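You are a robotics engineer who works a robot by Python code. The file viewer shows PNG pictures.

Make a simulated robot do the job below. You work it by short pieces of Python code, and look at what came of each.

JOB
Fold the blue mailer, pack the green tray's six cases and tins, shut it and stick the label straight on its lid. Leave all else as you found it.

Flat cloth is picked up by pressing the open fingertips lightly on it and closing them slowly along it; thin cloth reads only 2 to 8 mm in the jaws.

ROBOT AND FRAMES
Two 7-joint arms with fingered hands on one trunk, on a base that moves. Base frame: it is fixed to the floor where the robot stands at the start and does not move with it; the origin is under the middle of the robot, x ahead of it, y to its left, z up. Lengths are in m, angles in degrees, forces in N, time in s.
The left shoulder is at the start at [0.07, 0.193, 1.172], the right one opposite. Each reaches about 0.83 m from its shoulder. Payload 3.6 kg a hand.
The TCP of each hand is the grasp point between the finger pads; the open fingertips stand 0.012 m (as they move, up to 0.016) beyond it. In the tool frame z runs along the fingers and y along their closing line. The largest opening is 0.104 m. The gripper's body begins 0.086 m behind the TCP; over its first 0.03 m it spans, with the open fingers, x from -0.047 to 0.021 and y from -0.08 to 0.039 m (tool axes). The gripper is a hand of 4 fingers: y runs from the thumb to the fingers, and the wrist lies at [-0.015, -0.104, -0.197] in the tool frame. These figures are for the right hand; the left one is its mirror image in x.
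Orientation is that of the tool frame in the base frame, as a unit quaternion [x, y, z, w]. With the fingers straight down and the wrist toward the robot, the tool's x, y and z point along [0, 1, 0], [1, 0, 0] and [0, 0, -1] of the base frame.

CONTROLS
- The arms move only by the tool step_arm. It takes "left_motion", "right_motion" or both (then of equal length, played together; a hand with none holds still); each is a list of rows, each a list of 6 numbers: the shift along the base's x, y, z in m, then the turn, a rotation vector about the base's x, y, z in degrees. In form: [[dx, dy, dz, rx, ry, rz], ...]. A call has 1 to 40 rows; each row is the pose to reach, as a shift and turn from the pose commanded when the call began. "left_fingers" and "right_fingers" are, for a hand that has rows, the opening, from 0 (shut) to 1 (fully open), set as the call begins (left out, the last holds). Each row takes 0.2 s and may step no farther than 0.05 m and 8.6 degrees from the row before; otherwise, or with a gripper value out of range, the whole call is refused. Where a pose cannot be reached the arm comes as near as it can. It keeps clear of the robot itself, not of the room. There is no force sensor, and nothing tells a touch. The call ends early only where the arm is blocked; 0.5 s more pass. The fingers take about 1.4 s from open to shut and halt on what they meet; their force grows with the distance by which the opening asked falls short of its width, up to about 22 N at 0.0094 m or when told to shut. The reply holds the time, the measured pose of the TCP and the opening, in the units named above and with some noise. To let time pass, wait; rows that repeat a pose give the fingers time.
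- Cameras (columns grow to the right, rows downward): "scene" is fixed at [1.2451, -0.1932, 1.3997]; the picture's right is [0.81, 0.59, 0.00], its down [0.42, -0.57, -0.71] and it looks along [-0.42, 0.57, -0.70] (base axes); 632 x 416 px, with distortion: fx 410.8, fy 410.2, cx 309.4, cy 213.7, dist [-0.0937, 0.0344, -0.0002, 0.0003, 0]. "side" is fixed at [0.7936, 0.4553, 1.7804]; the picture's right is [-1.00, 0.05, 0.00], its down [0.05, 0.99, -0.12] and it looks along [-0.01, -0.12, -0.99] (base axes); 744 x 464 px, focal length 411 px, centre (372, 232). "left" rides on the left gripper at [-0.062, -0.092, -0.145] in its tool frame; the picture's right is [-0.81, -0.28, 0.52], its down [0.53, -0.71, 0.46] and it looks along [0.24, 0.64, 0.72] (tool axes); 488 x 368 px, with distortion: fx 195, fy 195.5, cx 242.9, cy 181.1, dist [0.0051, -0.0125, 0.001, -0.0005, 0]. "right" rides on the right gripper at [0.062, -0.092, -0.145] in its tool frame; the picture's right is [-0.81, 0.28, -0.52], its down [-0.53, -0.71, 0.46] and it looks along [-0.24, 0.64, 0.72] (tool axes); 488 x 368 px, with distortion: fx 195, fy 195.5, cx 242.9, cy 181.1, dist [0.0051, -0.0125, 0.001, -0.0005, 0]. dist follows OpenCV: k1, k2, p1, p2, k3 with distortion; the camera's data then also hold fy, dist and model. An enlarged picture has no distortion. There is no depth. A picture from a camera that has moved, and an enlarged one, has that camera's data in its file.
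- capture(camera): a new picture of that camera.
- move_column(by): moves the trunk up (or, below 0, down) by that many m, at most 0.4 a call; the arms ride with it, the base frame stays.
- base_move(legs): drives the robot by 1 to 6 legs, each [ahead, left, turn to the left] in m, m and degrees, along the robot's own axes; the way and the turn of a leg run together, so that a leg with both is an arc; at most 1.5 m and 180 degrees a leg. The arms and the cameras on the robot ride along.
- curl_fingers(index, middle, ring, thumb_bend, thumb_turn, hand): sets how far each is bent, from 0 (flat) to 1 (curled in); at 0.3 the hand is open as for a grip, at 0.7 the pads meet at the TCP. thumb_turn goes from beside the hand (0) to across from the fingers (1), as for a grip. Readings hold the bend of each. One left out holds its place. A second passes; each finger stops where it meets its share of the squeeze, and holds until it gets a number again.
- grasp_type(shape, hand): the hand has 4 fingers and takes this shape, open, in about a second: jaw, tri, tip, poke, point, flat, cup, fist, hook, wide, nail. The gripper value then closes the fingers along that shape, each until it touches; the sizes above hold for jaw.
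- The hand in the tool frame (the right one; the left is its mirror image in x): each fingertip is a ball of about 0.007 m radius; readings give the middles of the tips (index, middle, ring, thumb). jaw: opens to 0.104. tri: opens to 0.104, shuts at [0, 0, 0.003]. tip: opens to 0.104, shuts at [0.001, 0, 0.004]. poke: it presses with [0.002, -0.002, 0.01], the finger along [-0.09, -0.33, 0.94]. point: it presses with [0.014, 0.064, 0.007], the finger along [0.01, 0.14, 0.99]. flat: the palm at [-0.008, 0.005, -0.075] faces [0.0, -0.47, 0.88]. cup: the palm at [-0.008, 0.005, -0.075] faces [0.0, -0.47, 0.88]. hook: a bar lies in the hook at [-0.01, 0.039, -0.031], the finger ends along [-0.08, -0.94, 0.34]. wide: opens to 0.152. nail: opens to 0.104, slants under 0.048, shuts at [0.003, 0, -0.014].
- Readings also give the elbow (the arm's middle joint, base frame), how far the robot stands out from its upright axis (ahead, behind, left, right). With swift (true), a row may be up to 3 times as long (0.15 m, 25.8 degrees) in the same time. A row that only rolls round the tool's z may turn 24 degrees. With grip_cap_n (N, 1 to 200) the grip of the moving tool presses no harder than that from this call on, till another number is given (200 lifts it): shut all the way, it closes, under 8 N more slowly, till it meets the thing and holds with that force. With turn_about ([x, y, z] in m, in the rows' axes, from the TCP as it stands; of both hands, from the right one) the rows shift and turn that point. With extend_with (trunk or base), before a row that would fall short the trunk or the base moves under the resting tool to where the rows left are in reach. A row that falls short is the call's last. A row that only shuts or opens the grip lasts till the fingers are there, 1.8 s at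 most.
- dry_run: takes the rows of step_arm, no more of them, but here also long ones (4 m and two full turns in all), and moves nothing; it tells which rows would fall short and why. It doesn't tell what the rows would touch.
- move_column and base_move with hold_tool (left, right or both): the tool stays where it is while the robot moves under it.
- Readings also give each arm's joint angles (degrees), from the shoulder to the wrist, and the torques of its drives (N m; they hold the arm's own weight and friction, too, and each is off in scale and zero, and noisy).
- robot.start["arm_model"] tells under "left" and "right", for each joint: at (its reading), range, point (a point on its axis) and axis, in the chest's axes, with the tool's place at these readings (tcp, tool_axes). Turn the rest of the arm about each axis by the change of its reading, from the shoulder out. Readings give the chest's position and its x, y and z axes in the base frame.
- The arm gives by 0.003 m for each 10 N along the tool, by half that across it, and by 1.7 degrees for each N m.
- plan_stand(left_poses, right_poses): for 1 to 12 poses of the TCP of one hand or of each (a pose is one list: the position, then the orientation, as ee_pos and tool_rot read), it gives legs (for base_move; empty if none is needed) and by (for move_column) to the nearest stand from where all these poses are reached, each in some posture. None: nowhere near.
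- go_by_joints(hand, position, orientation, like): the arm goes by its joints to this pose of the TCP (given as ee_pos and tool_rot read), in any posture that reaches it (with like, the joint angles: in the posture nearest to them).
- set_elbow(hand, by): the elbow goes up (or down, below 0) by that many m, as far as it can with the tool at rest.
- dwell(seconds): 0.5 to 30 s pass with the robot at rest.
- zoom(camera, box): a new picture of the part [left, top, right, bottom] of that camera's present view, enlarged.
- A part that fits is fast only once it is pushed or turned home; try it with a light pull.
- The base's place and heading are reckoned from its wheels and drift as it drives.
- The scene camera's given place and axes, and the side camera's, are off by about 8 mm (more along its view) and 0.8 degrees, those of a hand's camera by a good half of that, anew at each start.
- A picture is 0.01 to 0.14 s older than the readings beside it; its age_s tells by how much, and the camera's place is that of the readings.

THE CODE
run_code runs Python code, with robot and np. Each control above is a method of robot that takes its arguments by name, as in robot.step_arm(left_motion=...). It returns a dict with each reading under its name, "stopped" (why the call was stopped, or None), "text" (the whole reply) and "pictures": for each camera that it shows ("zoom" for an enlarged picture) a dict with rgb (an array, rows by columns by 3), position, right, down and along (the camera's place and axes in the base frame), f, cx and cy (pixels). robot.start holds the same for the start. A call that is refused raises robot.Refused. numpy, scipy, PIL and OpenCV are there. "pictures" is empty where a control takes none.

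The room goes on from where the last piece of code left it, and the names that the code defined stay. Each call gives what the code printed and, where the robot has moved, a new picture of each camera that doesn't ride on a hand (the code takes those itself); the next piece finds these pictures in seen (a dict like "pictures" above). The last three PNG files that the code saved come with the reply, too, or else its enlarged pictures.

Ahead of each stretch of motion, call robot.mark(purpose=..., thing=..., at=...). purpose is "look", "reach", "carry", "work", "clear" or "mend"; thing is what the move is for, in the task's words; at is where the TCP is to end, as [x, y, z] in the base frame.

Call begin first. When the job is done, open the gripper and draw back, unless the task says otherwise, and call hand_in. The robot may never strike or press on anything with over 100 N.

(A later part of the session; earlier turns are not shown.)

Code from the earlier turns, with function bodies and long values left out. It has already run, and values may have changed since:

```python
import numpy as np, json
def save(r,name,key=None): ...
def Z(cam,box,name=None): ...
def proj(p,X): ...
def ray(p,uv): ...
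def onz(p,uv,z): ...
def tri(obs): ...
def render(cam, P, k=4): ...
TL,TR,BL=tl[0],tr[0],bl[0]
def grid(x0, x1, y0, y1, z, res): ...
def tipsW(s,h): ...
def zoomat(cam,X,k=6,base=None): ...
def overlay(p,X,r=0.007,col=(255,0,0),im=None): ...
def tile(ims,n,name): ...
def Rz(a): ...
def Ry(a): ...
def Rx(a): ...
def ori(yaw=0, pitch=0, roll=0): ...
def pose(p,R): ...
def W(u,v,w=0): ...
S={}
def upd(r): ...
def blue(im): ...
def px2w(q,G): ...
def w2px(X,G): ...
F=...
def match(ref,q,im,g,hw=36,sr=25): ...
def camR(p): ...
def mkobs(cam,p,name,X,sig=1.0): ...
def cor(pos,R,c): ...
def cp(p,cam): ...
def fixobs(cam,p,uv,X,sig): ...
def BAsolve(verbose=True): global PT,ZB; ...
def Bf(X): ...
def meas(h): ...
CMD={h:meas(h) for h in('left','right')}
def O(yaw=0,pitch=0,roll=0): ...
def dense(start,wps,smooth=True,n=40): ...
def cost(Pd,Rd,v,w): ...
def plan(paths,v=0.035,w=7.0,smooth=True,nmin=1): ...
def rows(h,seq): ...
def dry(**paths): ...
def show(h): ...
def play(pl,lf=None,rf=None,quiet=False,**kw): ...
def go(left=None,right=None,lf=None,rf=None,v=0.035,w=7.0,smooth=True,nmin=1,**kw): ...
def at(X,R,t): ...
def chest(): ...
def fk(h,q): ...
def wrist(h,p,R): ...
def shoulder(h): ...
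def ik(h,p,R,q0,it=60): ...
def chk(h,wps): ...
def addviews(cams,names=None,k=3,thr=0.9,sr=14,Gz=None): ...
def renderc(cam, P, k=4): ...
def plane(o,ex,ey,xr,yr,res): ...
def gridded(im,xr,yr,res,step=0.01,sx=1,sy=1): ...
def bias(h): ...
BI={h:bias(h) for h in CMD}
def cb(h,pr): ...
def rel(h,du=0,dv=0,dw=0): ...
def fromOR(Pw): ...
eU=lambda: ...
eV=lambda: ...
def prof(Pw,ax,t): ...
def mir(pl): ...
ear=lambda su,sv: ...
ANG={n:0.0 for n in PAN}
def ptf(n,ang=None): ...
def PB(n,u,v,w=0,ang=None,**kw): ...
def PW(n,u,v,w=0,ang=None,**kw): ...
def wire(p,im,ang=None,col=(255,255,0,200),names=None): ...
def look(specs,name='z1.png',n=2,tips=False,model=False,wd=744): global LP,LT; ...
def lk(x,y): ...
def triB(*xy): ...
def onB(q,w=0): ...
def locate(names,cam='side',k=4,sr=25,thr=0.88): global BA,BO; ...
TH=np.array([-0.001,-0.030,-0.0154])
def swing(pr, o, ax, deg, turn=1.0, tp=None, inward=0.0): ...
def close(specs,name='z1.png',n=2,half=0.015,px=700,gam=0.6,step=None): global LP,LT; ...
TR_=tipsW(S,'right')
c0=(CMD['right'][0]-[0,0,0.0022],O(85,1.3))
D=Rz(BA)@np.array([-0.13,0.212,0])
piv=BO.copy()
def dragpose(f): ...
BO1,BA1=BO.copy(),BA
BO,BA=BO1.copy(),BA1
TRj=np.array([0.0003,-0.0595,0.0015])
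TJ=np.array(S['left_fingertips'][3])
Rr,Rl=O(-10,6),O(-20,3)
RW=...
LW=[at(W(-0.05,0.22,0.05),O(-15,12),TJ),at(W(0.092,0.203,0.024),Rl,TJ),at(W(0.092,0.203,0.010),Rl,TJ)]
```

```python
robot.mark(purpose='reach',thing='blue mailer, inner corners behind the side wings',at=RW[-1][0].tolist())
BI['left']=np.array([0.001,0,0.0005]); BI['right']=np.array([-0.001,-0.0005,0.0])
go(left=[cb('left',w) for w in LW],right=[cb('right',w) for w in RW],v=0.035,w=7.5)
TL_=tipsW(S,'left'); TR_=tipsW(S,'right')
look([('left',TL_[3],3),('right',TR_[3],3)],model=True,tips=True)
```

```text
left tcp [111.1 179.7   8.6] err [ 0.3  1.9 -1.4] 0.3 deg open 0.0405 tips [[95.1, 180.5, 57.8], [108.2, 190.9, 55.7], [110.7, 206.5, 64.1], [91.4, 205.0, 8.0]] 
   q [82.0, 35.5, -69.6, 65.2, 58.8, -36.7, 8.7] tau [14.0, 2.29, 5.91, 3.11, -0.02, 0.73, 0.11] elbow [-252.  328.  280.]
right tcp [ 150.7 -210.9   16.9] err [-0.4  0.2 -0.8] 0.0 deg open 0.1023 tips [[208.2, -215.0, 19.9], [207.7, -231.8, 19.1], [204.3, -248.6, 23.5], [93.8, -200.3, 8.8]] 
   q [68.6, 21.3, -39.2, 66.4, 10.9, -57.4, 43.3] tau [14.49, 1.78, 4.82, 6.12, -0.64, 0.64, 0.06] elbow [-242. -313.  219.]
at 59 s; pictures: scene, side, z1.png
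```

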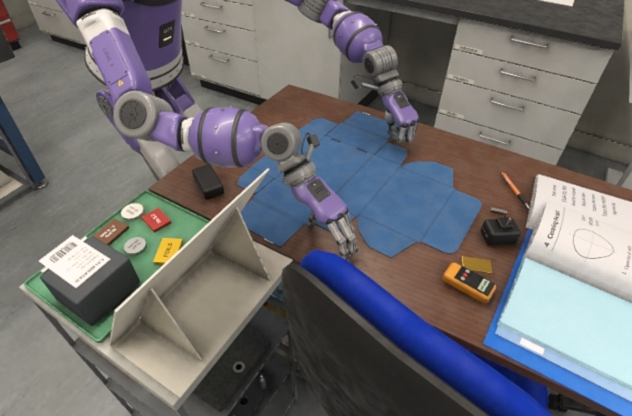

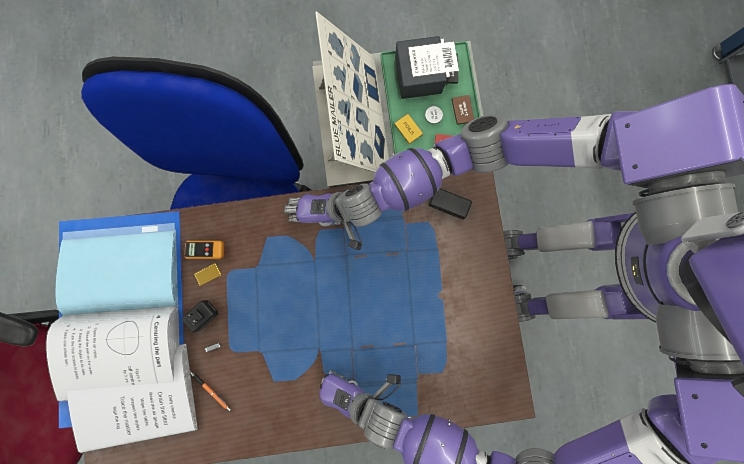

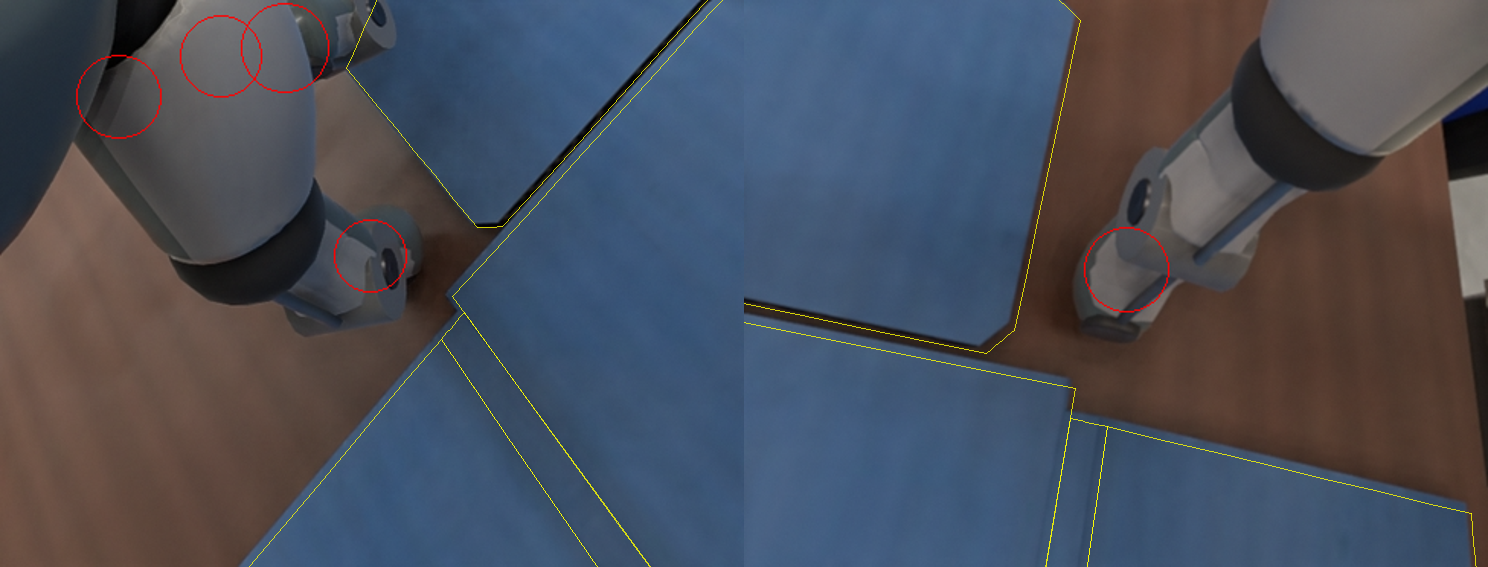

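```python
go(left=[rel('left',0,0,-0.003)],right=[rel('right',0,0,-0.0038)],quiet=True)
BO1,BA1=BO.copy(),BA; D=Rz(BA)@np.array([-0.13,0.212,0])
cL=rel('left',-0.011,0.004,0); cR=rel('right',-0.009,0.007,0)
def dragpose(c,f):
    Rr=Rz(3.6*f); return (BO1+Rr@(c[0]-BO1)+D*f,Rr@c[1])
robot.mark(purpose='carry',thing='blue mailer, to the desk edge',at=dragpose(cR,1)[0].tolist())
fs=[0,0.03,0.07,0.12,0.18,0.24,0.3,0.36,0.42]
play({'left':[dragpose(cL,f) for f in fs],'right':[dragpose(cR,f) for f in fs]})
BO=BO1+D*fs[-1]; BA=BA1+3.6*fs[-1]
TL_=tipsW(S,'left'); TR_=tipsW(S,'right')
look([('left',TL_[3],3),('right',TR_[3],3),('side',W(0.1,0,0),1.6),('scene',W(0.1,0,0),1.6)],model=True)
```

```text
left tcp [ 40.8 273.6   6.3] err [ 0.3  0.1 -0.7] 0.2 deg open 0.0368 tips [[24.9, 273.8, 55.6], [37.8, 284.6, 53.4], [39.8, 300.2, 61.8], [24.2, 293.7, 8.5]] 
   q [75.4, 54.2, -69.4, 80.2, 63.4, -31.8, 7.9] tau [10.99, 5.93, 5.42, 2.19, 0.07, 0.29, 0.0] elbow [-324.  407.  302.]
right tcp [  89.7 -110.8   14.7] err [-3.1  0.4  0.8] 0.5 deg open 0.1008 tips [[147.2, -113.7, 17.3], [147.1, -130.4, 16.4], [144.1, -147.3, 20.8], [30.6, -102.0, 8.2]] 
   q [62.8, 16.2, -44.9, 80.6, 1.3, -69.4, 54.1] tau [12.87, -0.48, 4.84, 6.51, -0.46, 0.39, 0.04] elbow [-261. -283.  194.]
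at 62 s; pictures: scene, side, z1.png
```

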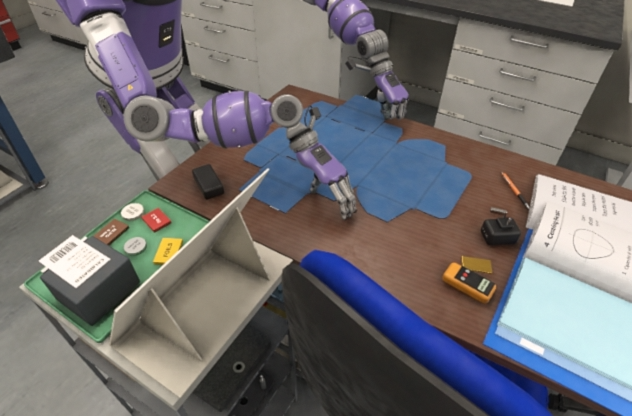

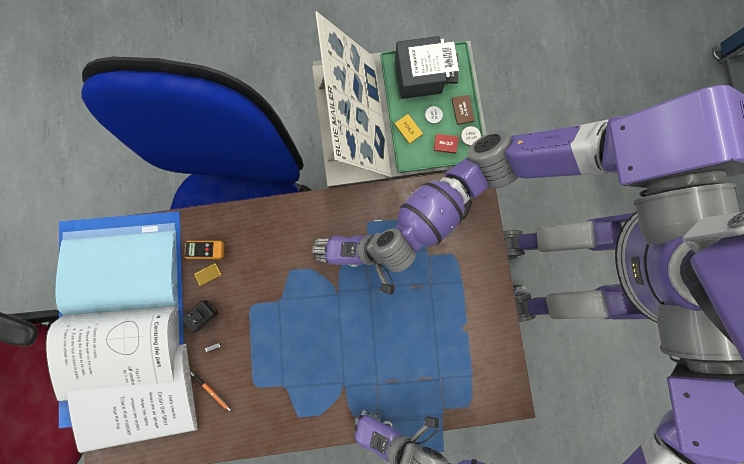

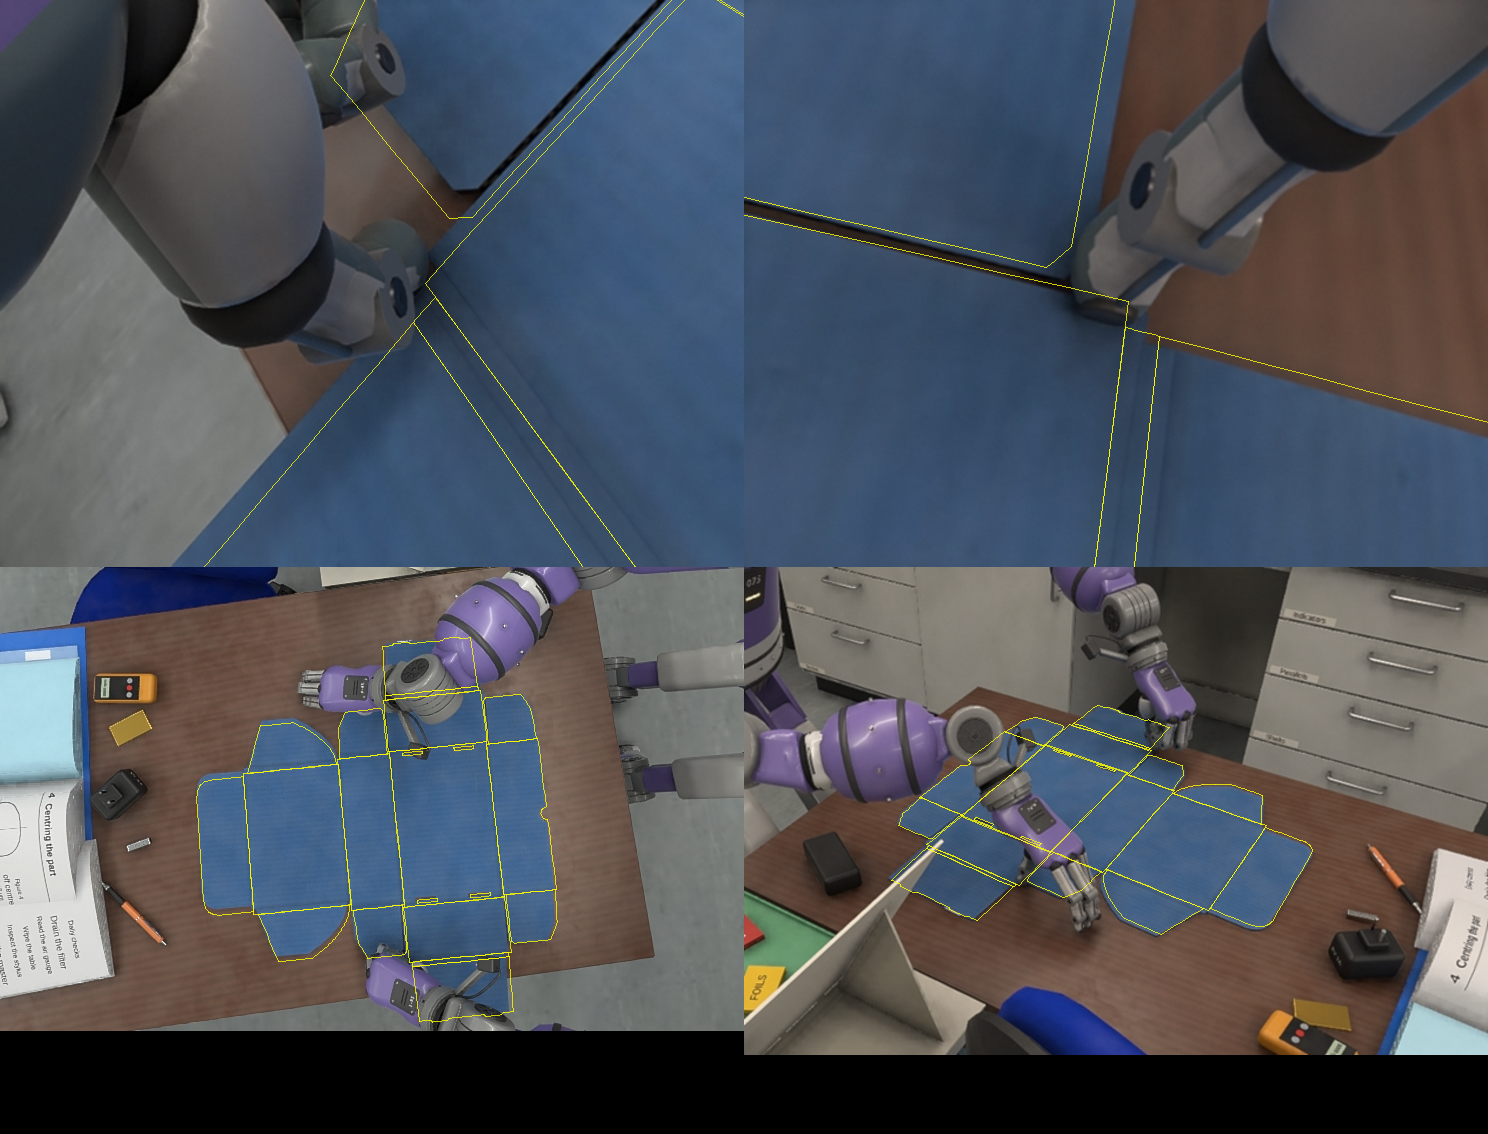

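```python
fs=np.r_[np.arange(0.47,0.99,0.06),1.0,1.02]
dz=lambda p,d:(p[0]+[0,0,d],p[1])
play({'left':[dz(dragpose(cL,f),-0.007*np.clip((f-0.7)/0.2,0,1)) for f in fs],'right':[dz(dragpose(cR,f),-0.001) for f in fs]})
BO=BO1+D; BA=BA1+3.6
im=locate([n for n in F if not n.startswith('earF')],sr=30); print(BO,BA)
TL_=tipsW(S,'left'); TR_=tipsW(S,'right')
look([('left',W(0,0.15,0),1),('right',TR_[3],1),('side',W(0.1,0,0),1.6),('scene',W(0.1,0,0),1.6)],model=True)
```

```text
left tcp [ 18.5 312.9  -1.4] err [ 0.1 -1.7 -1.4] 0.3 deg open 0.0372 tips [[2.4, 312.9, 47.8], [15.1, 323.8, 45.7], [17.0, 339.4, 54.2], [1.9, 333.4, -0.3]] 
   q [64.2, 71.8, -65.9, 81.2, 94.7, -21.9, -22.9] tau [8.88, 9.39, 6.53, 1.2, 0.05, 0.6, 0.05] elbow [-337.  373.  338.]
right tcp [ 73.5 -68.1  15.1] err [-1.6  1.2  2.2] 0.3 deg open 0.1017 tips [[131.0, -70.1, 17.8], [131.2, -86.8, 16.9], [128.5, -103.7, 21.3], [15.9, -59.1, 7.2]] 
   q [59.7, 2.7, -52.9, 83.5, -10.4, -79.6, 61.5] tau [9.81, -3.34, 3.75, 5.94, -0.36, 0.3, 0.05] elbow [-231. -293.  171.]
code26:64: RuntimeWarning: Mean of empty slice.
  a=np.array(a); c=np.array(c); a0=a-a.mean(0); c0=c-c.mean(0)
numpy/_core/_methods.py:144: RuntimeWarning: invalid value encountered in scalar divide
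  ret = ret.dtype.type(ret / rcount)
Traceback (most recent call last):
  File "code46", line 5, in <module>
    im=locate([n for n in F if not n.startswith('earF')],sr=30); print(BO,BA)
  File "code26", line 65, in locate
    th=np.arctan2((a0[:,0]*c0[:,1]-a0[:,1]*c0[:,0]).sum(),(a0*c0).sum()); R2=Rz(np.degrees(th))[:2,:2]; t=c.mean(0)-R2@a.mean(0)
                   ~~^^^^^
IndexError: too many indices for array: array is 1-dimensional, but 2 were indexed
at 64 s; pictures: scene, side, 515_zoom.png, 516_zoom.png, 517_zoom.png
```

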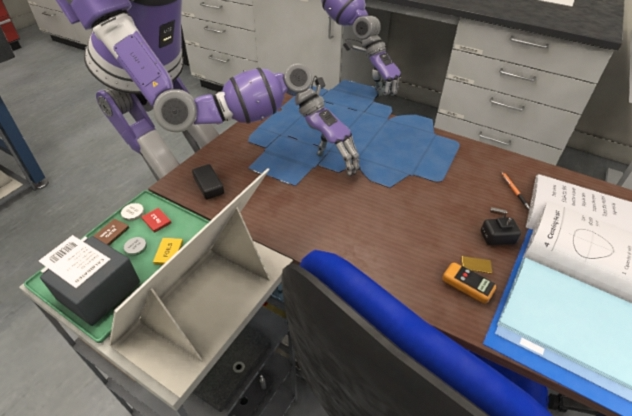

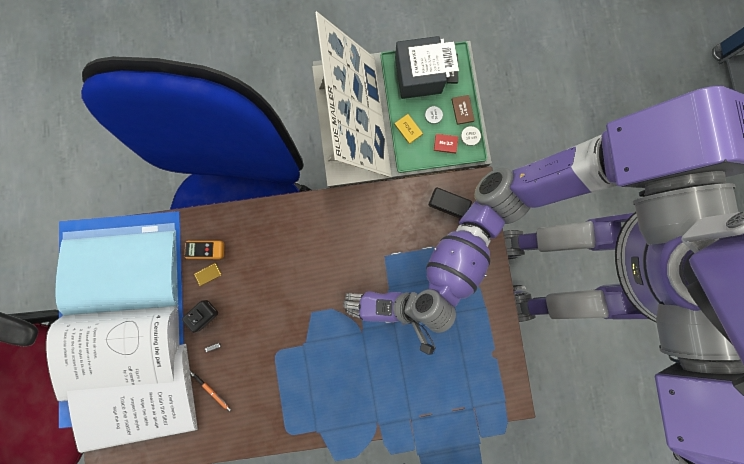

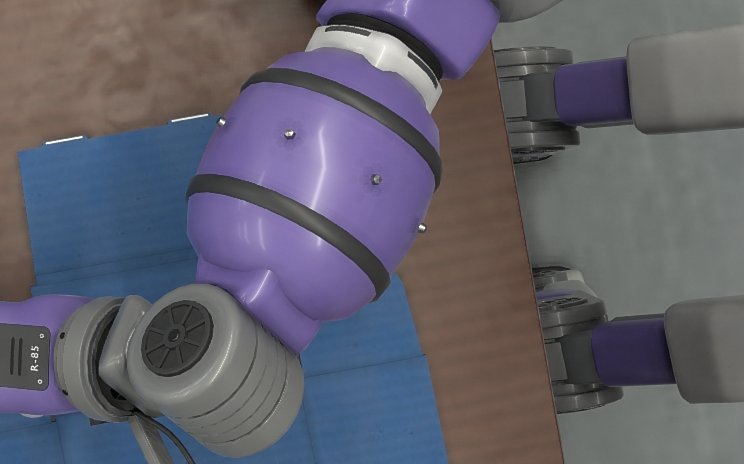

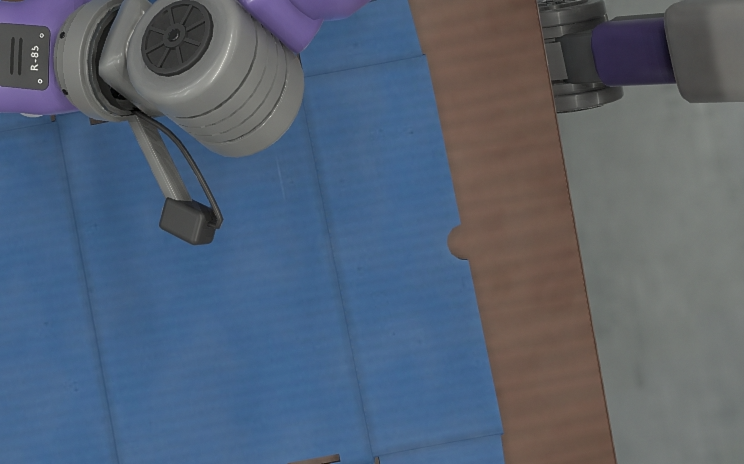

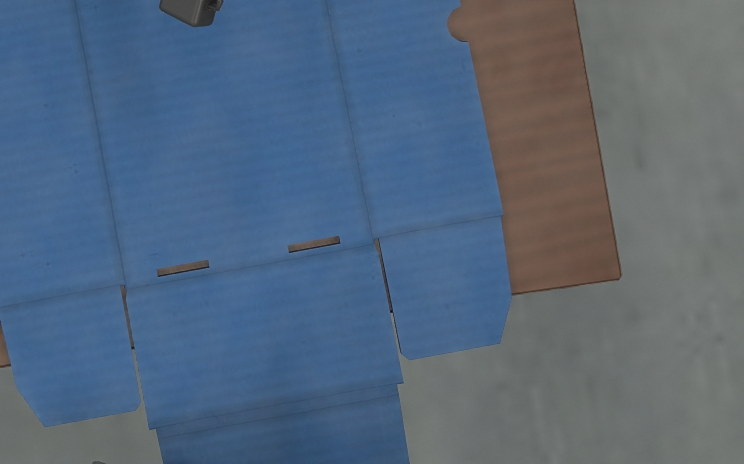

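```python
ps=cp(seen['side'],'side'); s1=onz(ps,(425,416),BO[2]); s2=onz(ps,(458,410),BO[2]); print(Bf(s1),Bf(s2))
t=Bf((s1+s2)/2)-[0,0.1116,0]; BO=W(t[0],t[1])
im=locate(list(F),sr=30,thr=0.85); print(BO,BA)
TL_=tipsW(S,'left'); TR_=tipsW(S,'right'); show('left'); show('right')
look([('left',W(0,0.15,0),1),('right',TR_[3],2),('side',W(0.1,0,0),1.6),('scene',W(0.1,0,0),1.6)],model=True)
DE=[BO1+Rz(BA1)@np.array([u,0.331+0.0635*u,-0.0025]) for u in(-0.352,0.42)]; print(Bf(DE[0]),Bf(DE[1]))
```

```text
[0.0474 0.0703 0.    ] [-0.0337  0.0672  0.    ]
19 pts shift [ 2.4 -2.3] turn 2.09 res 16.1
[0.6692 0.6765 0.7419] 6.996712142995851
left tcp [ 96.4 226.4  -1.4] err [-0.  -1.7 -1.4] 0.3 deg open 0.0372 tips [[80.4, 227.6, 47.8], [93.9, 237.5, 45.7], [96.9, 252.9, 54.2], [81.4, 248.0, -0.3]] 
   q [64.2, 71.8, -65.9, 81.2, 94.7, -21.9, -22.9] tau [8.88, 9.39, 6.53, 1.2, 0.05, 0.6, 0.05] elbow [-254.  312.  338.]
right tcp [ 123.5 -157.6   15.1] err [-1.5  1.3  2.2] 0.3 deg open 0.1017 tips [[180.8, -163.7, 17.8], [179.8, -180.5, 16.9], [175.9, -197.1, 21.3], [66.8, -144.4, 7.2]] 
   q [59.7, 2.7, -52.9, 83.5, -10.4, -79.6, 61.5] tau [9.81, -3.34, 3.75, 5.94, -0.36, 0.3, 0.05] elbow [-196. -360.  171.]
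[-0.2189  0.1637 -0.0025] [ 0.5541  0.136  -0.0025]
at 64 s; pictures: z1.png
```

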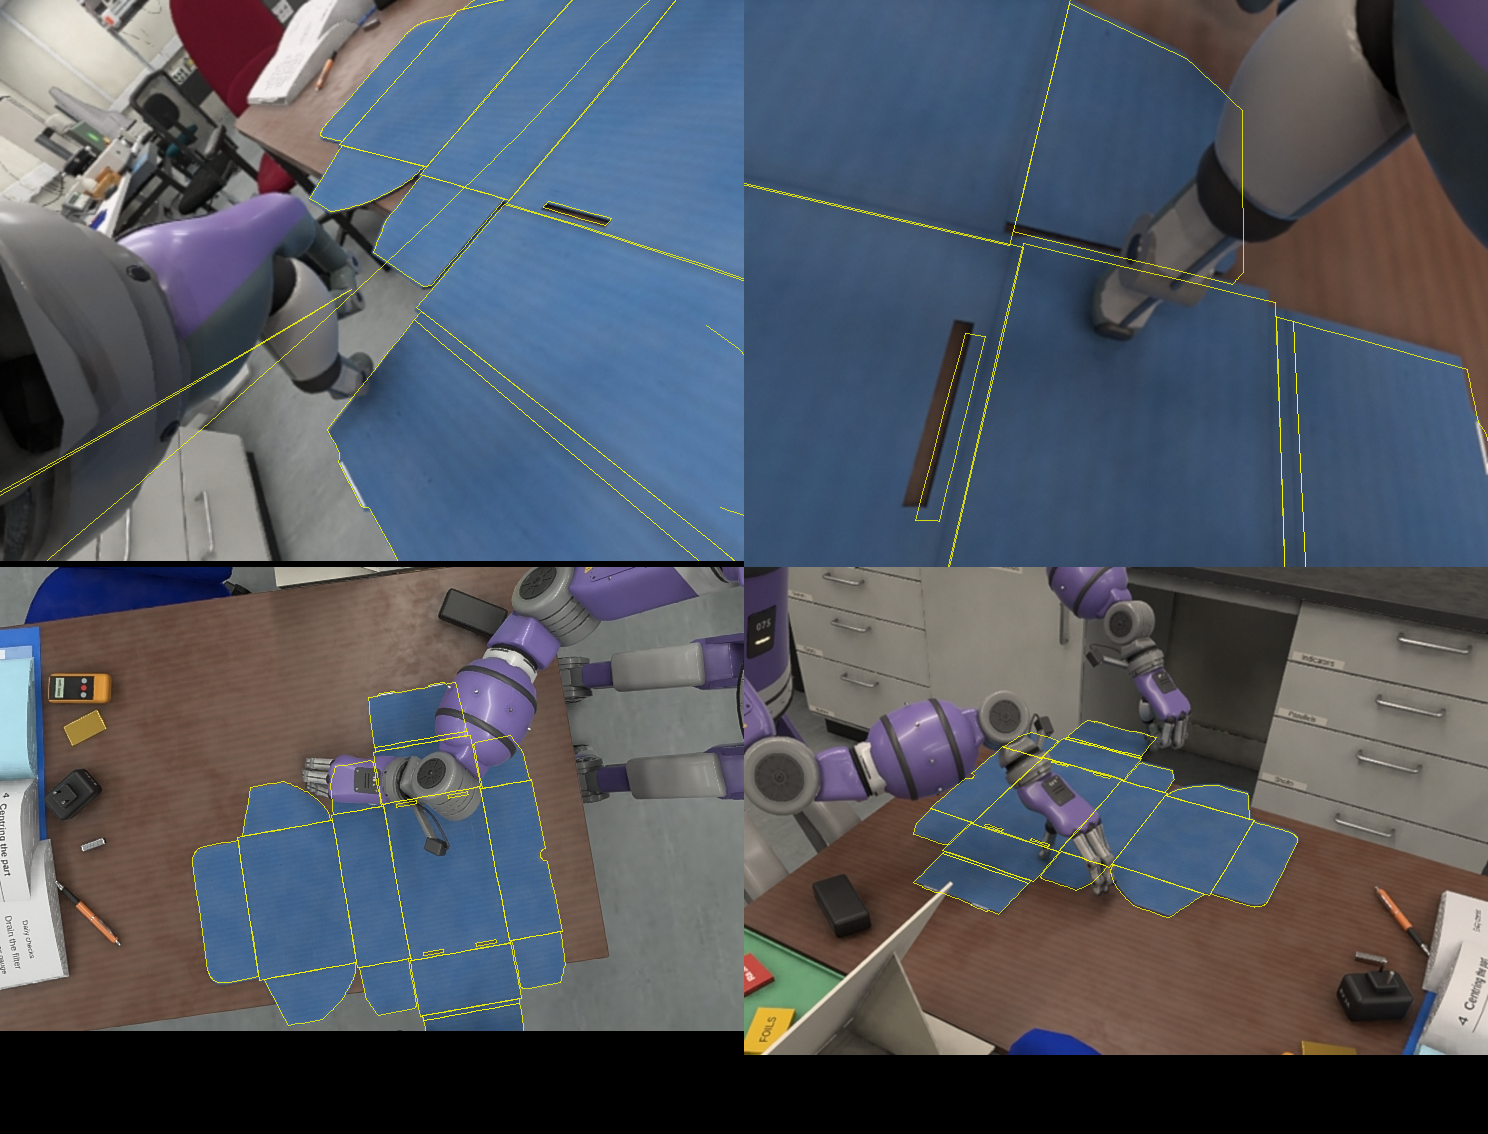

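```python
im=locate([n for n in F if n not in('inL1','inL2','outL','earBR2','earBR','outR','earFR','earFR2','slot3','slot4')],sr=12,thr=0.88); print(BO,BA,Bf(DE[0]),Bf(DE[1]))
Rl=O(-12,24); BI['left']=np.array([0.0,0,-0.0005])
LW=[rel('left',0,0.003,0.03),at(W(-0.06,0.225,0.045),O(-18,14),TH),at(W(-0.165,0.19,0.028),Rl,TH),at(W(-0.172,0.180,0.0),Rl,TH)]
LW2=[at(W(-0.166,0.179,-0.0135),Rl,TH),at(W(-0.135,0.177,-0.0135),Rl,TH)]
chk('left',LW+LW2)
robot.mark(purpose='reach',thing='blue mailer, under the front left ear',at=LW2[-1][0].tolist())
go(left=[LW[0]]+[cb('left',w) for w in LW[1:]],lf=0.42,v=0.03); print(S['left_fingertips'])
look([('left',W(-0.14,0.16,0),2),('right',W(-0.14,0.16,0),4),('side',W(-0.14,0.16,0),4),('scene',W(-0.14,0.16,0),5)],model=True,tips=True)
```

```text
17 pts shift [0.1 0.6] turn 0.10 res 0.3
[0.6691 0.6772 0.7419] 7.094319895822372 [-0.2187  0.1634 -0.0025] [ 0.5543  0.1344 -0.0025]
left [ 97. 230.  30.] d 0.482 q [ 66.  75. -66.  85.  93. -24. -19.] e 0.0000 elbow [-259.  319.  355.] wrist [ -3. 287. 221.]
left [-28. 216.  37.] d 0.384 q [ 57.  95. -83. 112. 112.  15. -34.] e 0.0000 elbow [-330.  342.  432.] wrist [-165.  276.  203.]
left [-132.  184.   26.] d 0.340 q [  47.   96. -100.  123.  101.   52.  -33.] e 0.0000 elbow [-338.  343.  430.] wrist [-300.  235.  164.]
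left [-139.  174.   -2.] d 0.356 q [  46.   90. -102.  119.  102.   55.  -34.] e 0.0000 elbow [-330.  341.  400.] wrist [-307.  225.  136.]
left [-133.  173.  -15.] d 0.367 q [  46.   87. -102.  116.  102.   55.  -34.] e 0.0000 elbow [-325.  339.  387.] wrist [-301.  224.  122.]
left [-102.  171.  -15.] d 0.372 q [ 49.  86. -99. 115. 106.  50. -35.] e 0.0000 elbow [-320.  338.  383.] wrist [-270.  222.  122.]
left tcp [-139.2  174.1   -2.2] err [-0.4  0.1 -0.8] 0.2 deg open 0.0429 tips [[-119.2, 169.0, 21.9], [-159.7, 187.9, 39.5], [-162.3, 204.1, 46.4], [-171.9, 180.0, -0.0]] 
   q [-39.2, 44.3, 16.1, 119.1, 66.8, 6.7, -26.1] tau [-3.42, 4.07, 4.12, 4.99, 0.05, 0.76, 0.11] elbow [-525.  267.  317.]
[[-0.0007, 0.0287, -0.0136], [0.0094, -0.004, -0.0474], [0.0248, -0.0066, -0.056], [-0.001, -0.0294, -0.0155]]
at 69 s; pictures: scene, side, z1.png
```

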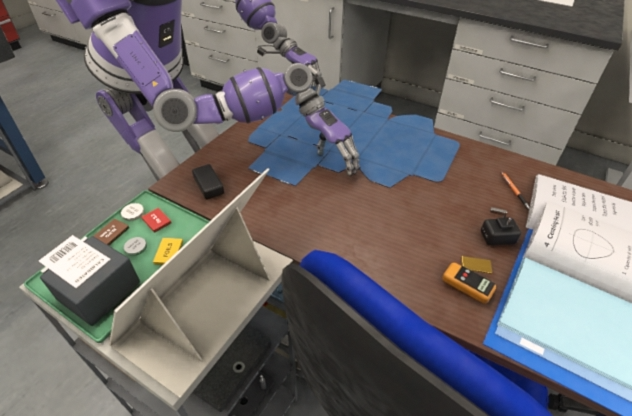

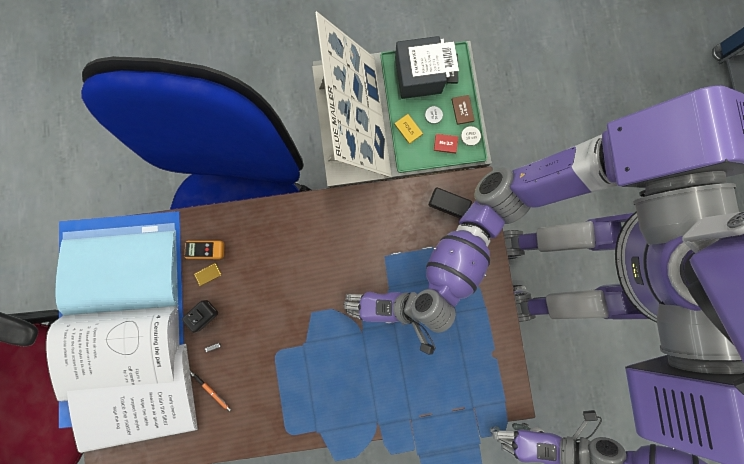

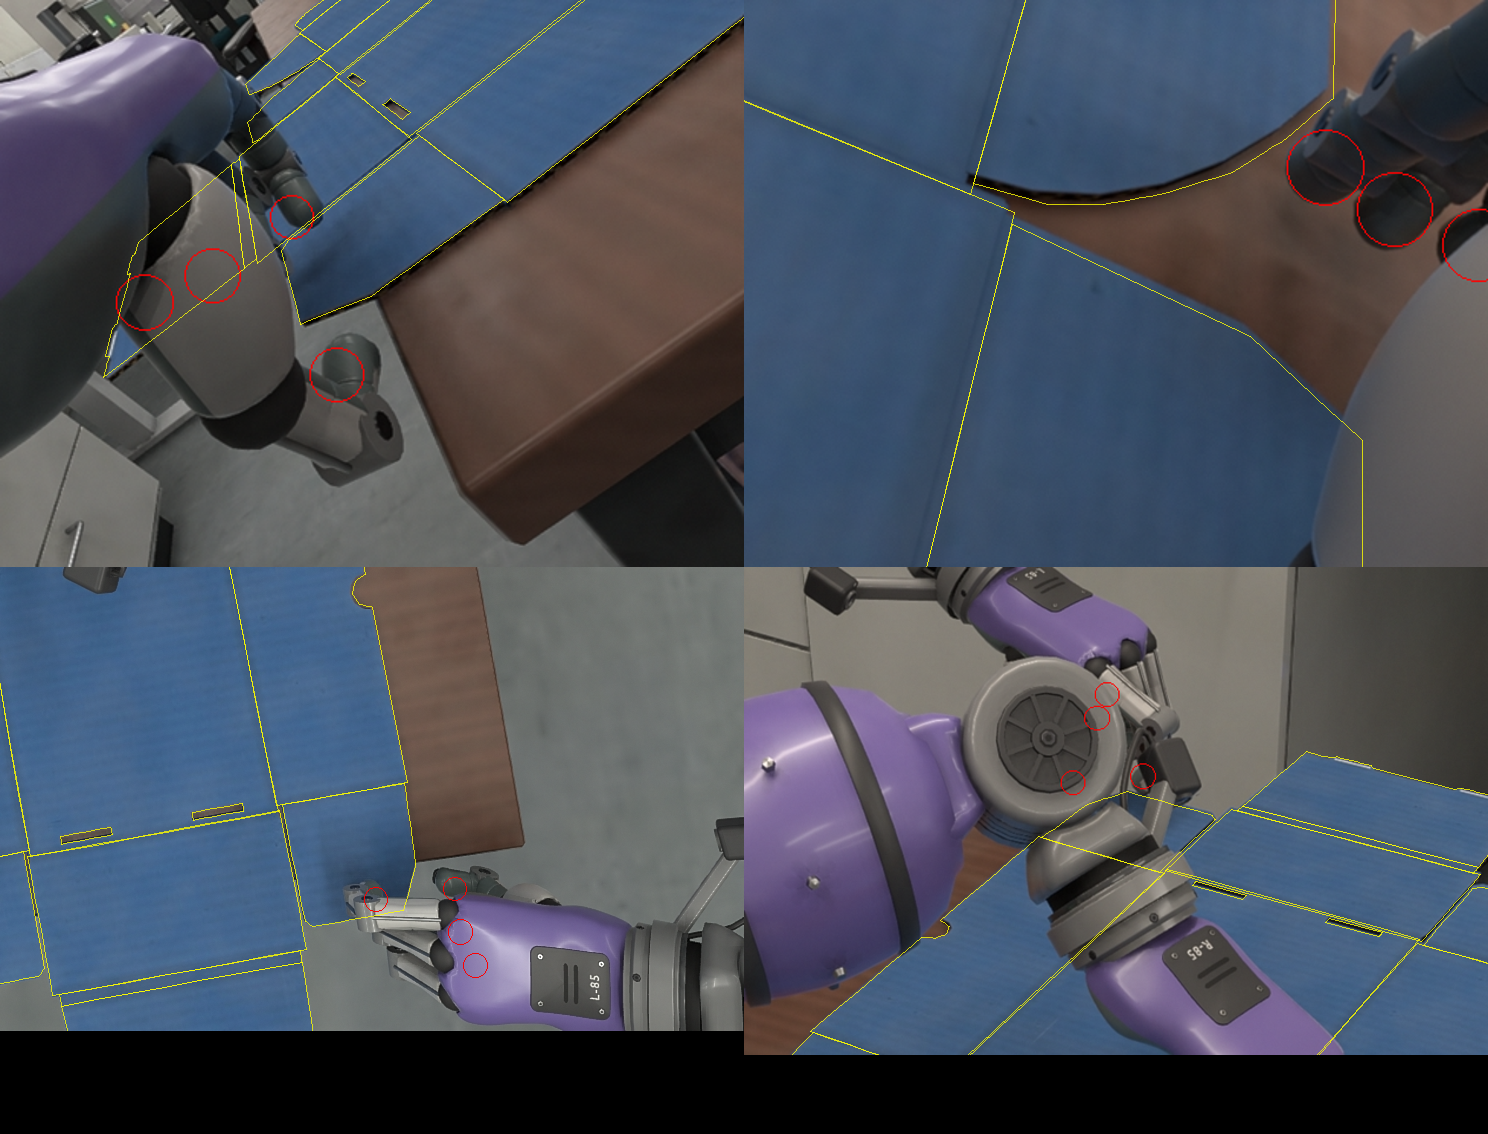

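```python
Rl=O(-10,29)
go(left=[cb('left',at(W(-0.164,0.179,-0.0125),Rl,TH)),cb('left',at(W(-0.150,0.178,-0.013),Rl,TH)),cb('left',at(W(-0.135,0.177,-0.013),Rl,TH))],v=0.012,smooth=False)
robot.mark(purpose='work',thing='blue mailer, front wall',at=W(-0.11,0.09,0.015).tolist())
go(left=[cb('left',at(W(-0.134,0.177,0.013),Rl,TH))],v=0.009)
look([('left',W(-0.14,0.16,0),2),('scene',W(0.0,0.1,0),2.5)],model=True)
```

```text
left tcp [-102.2  171.5  -12.4] err [-0.5 -0.7 -1. ] 0.3 deg open 0.0429 tips [[-84.0, 167.4, 13.3], [-126.4, 185.2, 27.3], [-130.0, 201.5, 33.6], [-135.0, 176.3, -13.0]] 
   q [-29.9, 45.7, 9.2, 113.6, 69.5, 11.2, -28.2] tau [-1.96, 5.08, 4.36, 4.9, -0.04, 0.85, 0.06] elbow [-506.  265.  290.]
left tcp [-102.   171.7   15.3] err [-1.4 -0.5  0.7] 0.3 deg open 0.0433 tips [[-83.8, 167.6, 41.0], [-126.3, 185.4, 55.0], [-129.9, 201.6, 61.3], [-135.0, 176.5, 14.3]] 
   q [-32.9, 41.9, 16.3, 119.0, 71.0, 4.8, -30.6] tau [-2.28, 4.24, 4.29, 5.19, -0.05, 0.98, 0.04] elbow [-523.  254.  293.]
at 74 s; pictures: scene, side, z1.png
```

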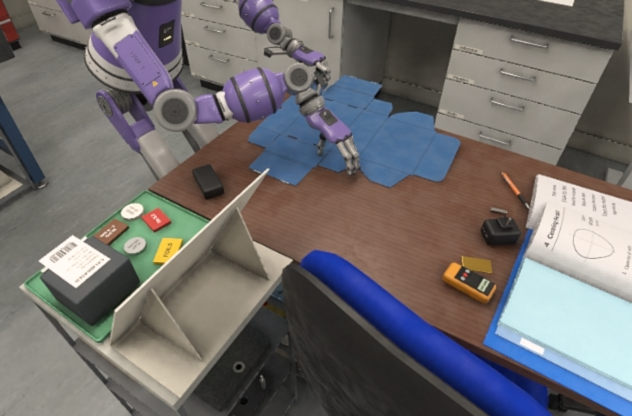

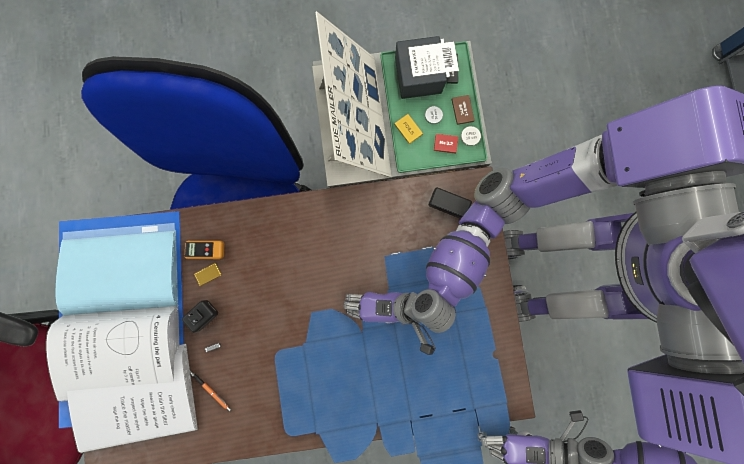

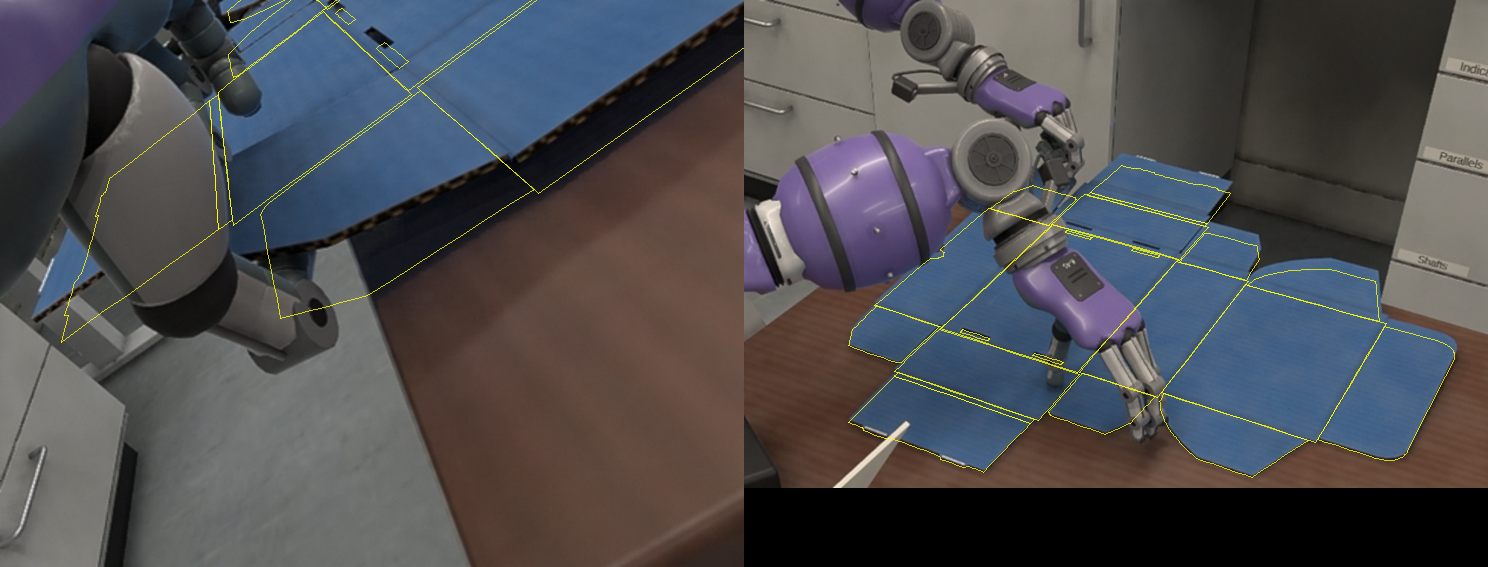

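```python
Rl=O(-8,23)
go(left=[cb('left',at(W(-0.137,0.168,0.017),O(-10,26),TH)),cb('left',at(W(-0.145,0.145,0.017),Rl,TH)),cb('left',at(W(-0.146,0.088,0.017),Rl,TH))],v=0.015)
look([('left',W(-0.14,0.08,0),2),('scene',W(0.0,0.1,0),2.5)],model=True)
RW=[rel('right',0,0,0.022),(W(0.06,-0.09,0.05),O(35,2)),(W(0.025,-0.035,0.04),O(80,1.3))]
chk('right',RW)
```

```text
left tcp [-111.5   84.5   13.6] err [ 1.1  0.2 -1.5] 0.2 deg open 0.0445 tips [[-90.7, 80.8, 37.3], [-132.1, 97.0, 55.7], [-135.6, 113.0, 62.6], [-146.4, 88.9, 15.7]] 
   q [-22.5, 11.7, 15.8, 131.7, 36.7, -24.9, -19.6] tau [-1.71, 2.61, 0.35, 8.87, 0.69, 1.42, 0.32] elbow [-564.  113.  215.]
right [ 125. -160.   35.] d 0.479 q [ 61.   3. -52.  86. -10. -82.  60.] e 0.0000 elbow [-193. -359.  176.] wrist [   0. -148.  220.]
right [ 60. -90.  50.] d 0.444 q [ 65.  11. -59.  96.  22. -70.  25.] e 0.0000 elbow [-182. -402.  189.] wrist [ -22. -166.  243.]
right [ 25. -35.  40.] d 0.491 q [ 75.   8. -68.  82.  60. -60. -23.] e 0.0000 elbow [-141. -385.  226.] wrist [  21. -144.  235.]
at 79 s; pictures: scene, side, z1.png
```

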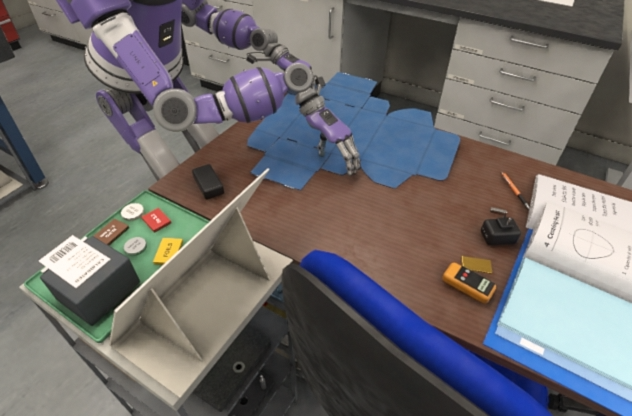

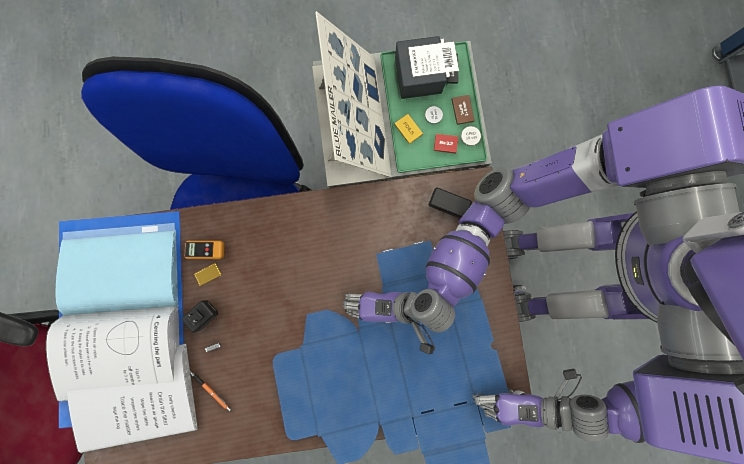

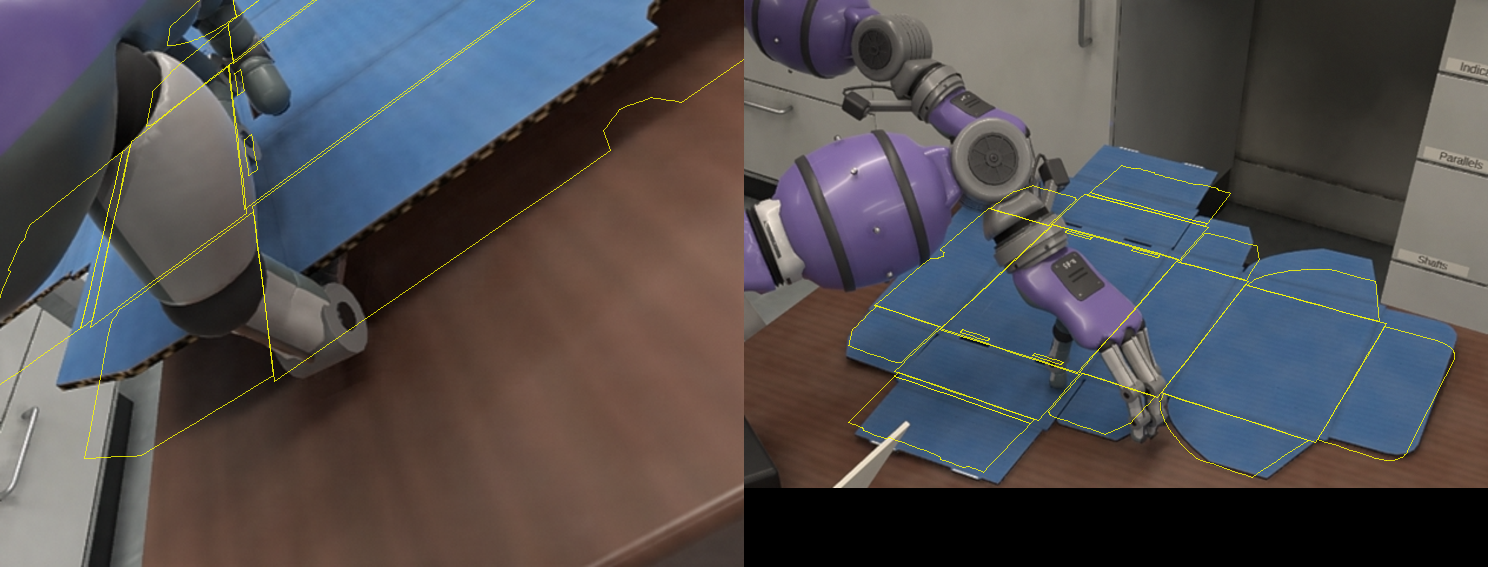

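```python
BI['right']=np.array([-0.001,0.0,0.0])
RW=[rel('right',0,0,0.022),cb('right',(W(0.06,-0.10,0.05),O(35,2))),cb('right',(W(0.025,-0.046,0.04),O(80,1.3)))]
robot.mark(purpose='reach',thing='blue mailer, base',at=W(0.025,-0.045,0.007).tolist())
go(right=RW,v=0.03,w=7.5,quiet=True)
go(right=[cb('right',(W(0.025,-0.045,0.0065),O(82,1.3)))],v=0.009)
ps=cp(robot.capture(camera='side')['pictures']['side'],'side')
look([('left',W(-0.14,0.08,0),2),('side',W(0.0,0.0,0),2)],model=True)
```

```text
right tcp [ 24.8 -41.9  13.1] err [-1.2  3.2  6.6] 0.7 deg open 0.1021 tips [[27.5, 15.7, 11.7], [44.3, 13.2, 11.1], [61.2, 12.9, 15.1], [13.9, -103.5, 9.7]] 
   q [72.9, 7.6, -67.6, 78.4, 61.4, -57.5, -29.4] tau [7.68, -0.86, 3.33, 3.18, -0.68, -0.07, -0.16] elbow [-149. -384.  215.]
at 84 s; pictures: scene, side, z1.png
```

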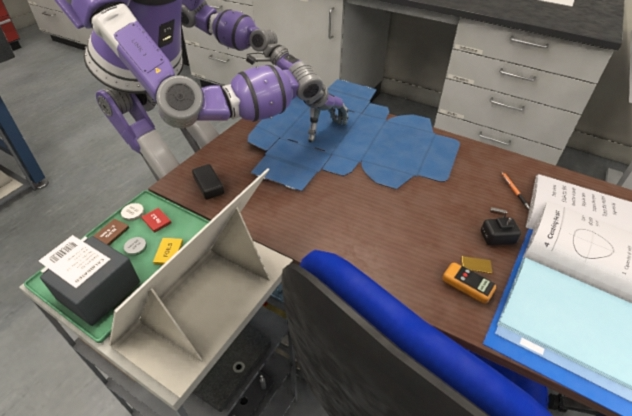

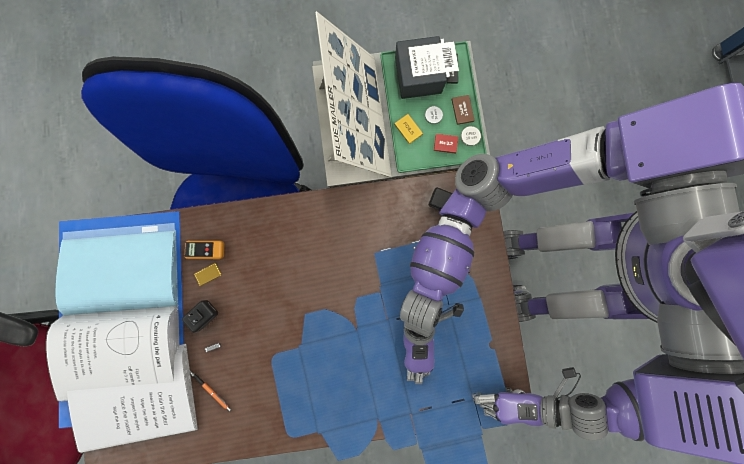

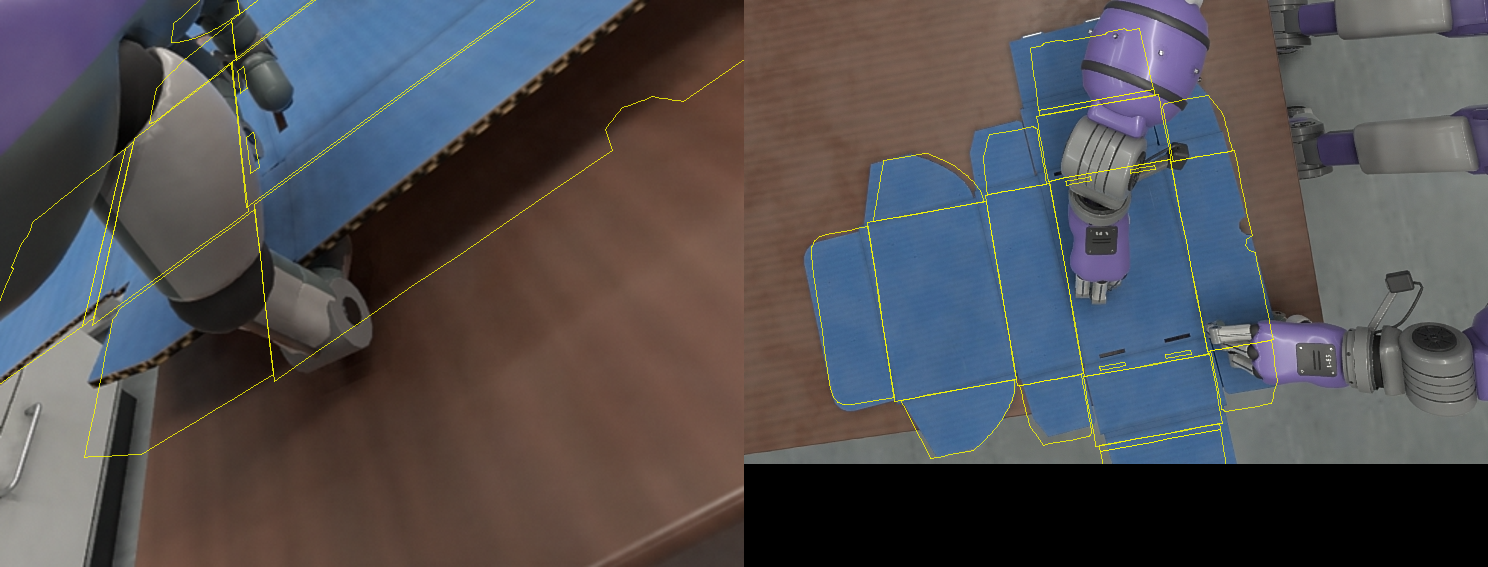

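```python
a1=onB((1112,353)); a2=onB((1177,338)); print(a1,a2)
th=np.degrees(np.arctan2(a1[1]-a2[1],a1[0]-a2[0])); m=(a1+a2)/2000; BO=W(m[0],m[1]); BA+=th; BO=W(0,-0.1116)
im=locate(['tuckL','tuckR','lidFL','lidFR','dustL1','dustR1','dustR2','lidBL','lidBR','earBR','inR1','slot1','slot2'],sr=25); print(BO,BA,Bf(DE[0]),Bf(DE[1]))
ANG['F']=20; show('left'); show('right')
look([('left',W(-0.06,0.08,0),2.5),('left',W(-0.11,-0.05,0),2),('right',W(-0.08,0.0,0),1.5),('scene',W(-0.02,0.1,0),5)],model=True)
```

```text
[38.3 96.4  0. ] [-42.6  92.7   0. ]
13 pts shift [ 2.  -0.3] turn 1.13 res 1.4
[0.6762 0.6608 0.7419] 10.838467013928378 [-0.2114  0.1947 -0.0025] [ 0.5581  0.1153 -0.0025]
left tcp [-110.3  108.2   13.1] err [ 0.3 -0.7 -2. ] 0.2 deg open 0.043 tips [[-89.8, 103.2, 36.9], [-130.3, 121.9, 55.1], [-132.8, 138.1, 62.0], [-143.3, 113.9, 13.5]] 
   q [-22.3, 11.3, 15.5, 131.5, 36.4, -24.7, -19.8] tau [-2.69, 2.88, 2.03, 8.57, 0.42, 1.45, 0.11] elbow [-560.  165.  212.]
right tcp [ 18.2 -26.1  13.1] err [-1.   3.3  6.6] 0.7 deg open 0.1021 tips [[24.6, 31.2, 11.7], [41.3, 27.7, 11.1], [58.0, 26.3, 15.1], [3.2, -86.8, 9.7]] 
   q [72.9, 7.6, -67.6, 78.4, 61.4, -57.5, -29.4] tau [7.68, -0.86, 3.33, 3.18, -0.68, -0.07, -0.16] elbow [-178. -356.  215.]
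at 84 s; pictures: z1.png
```

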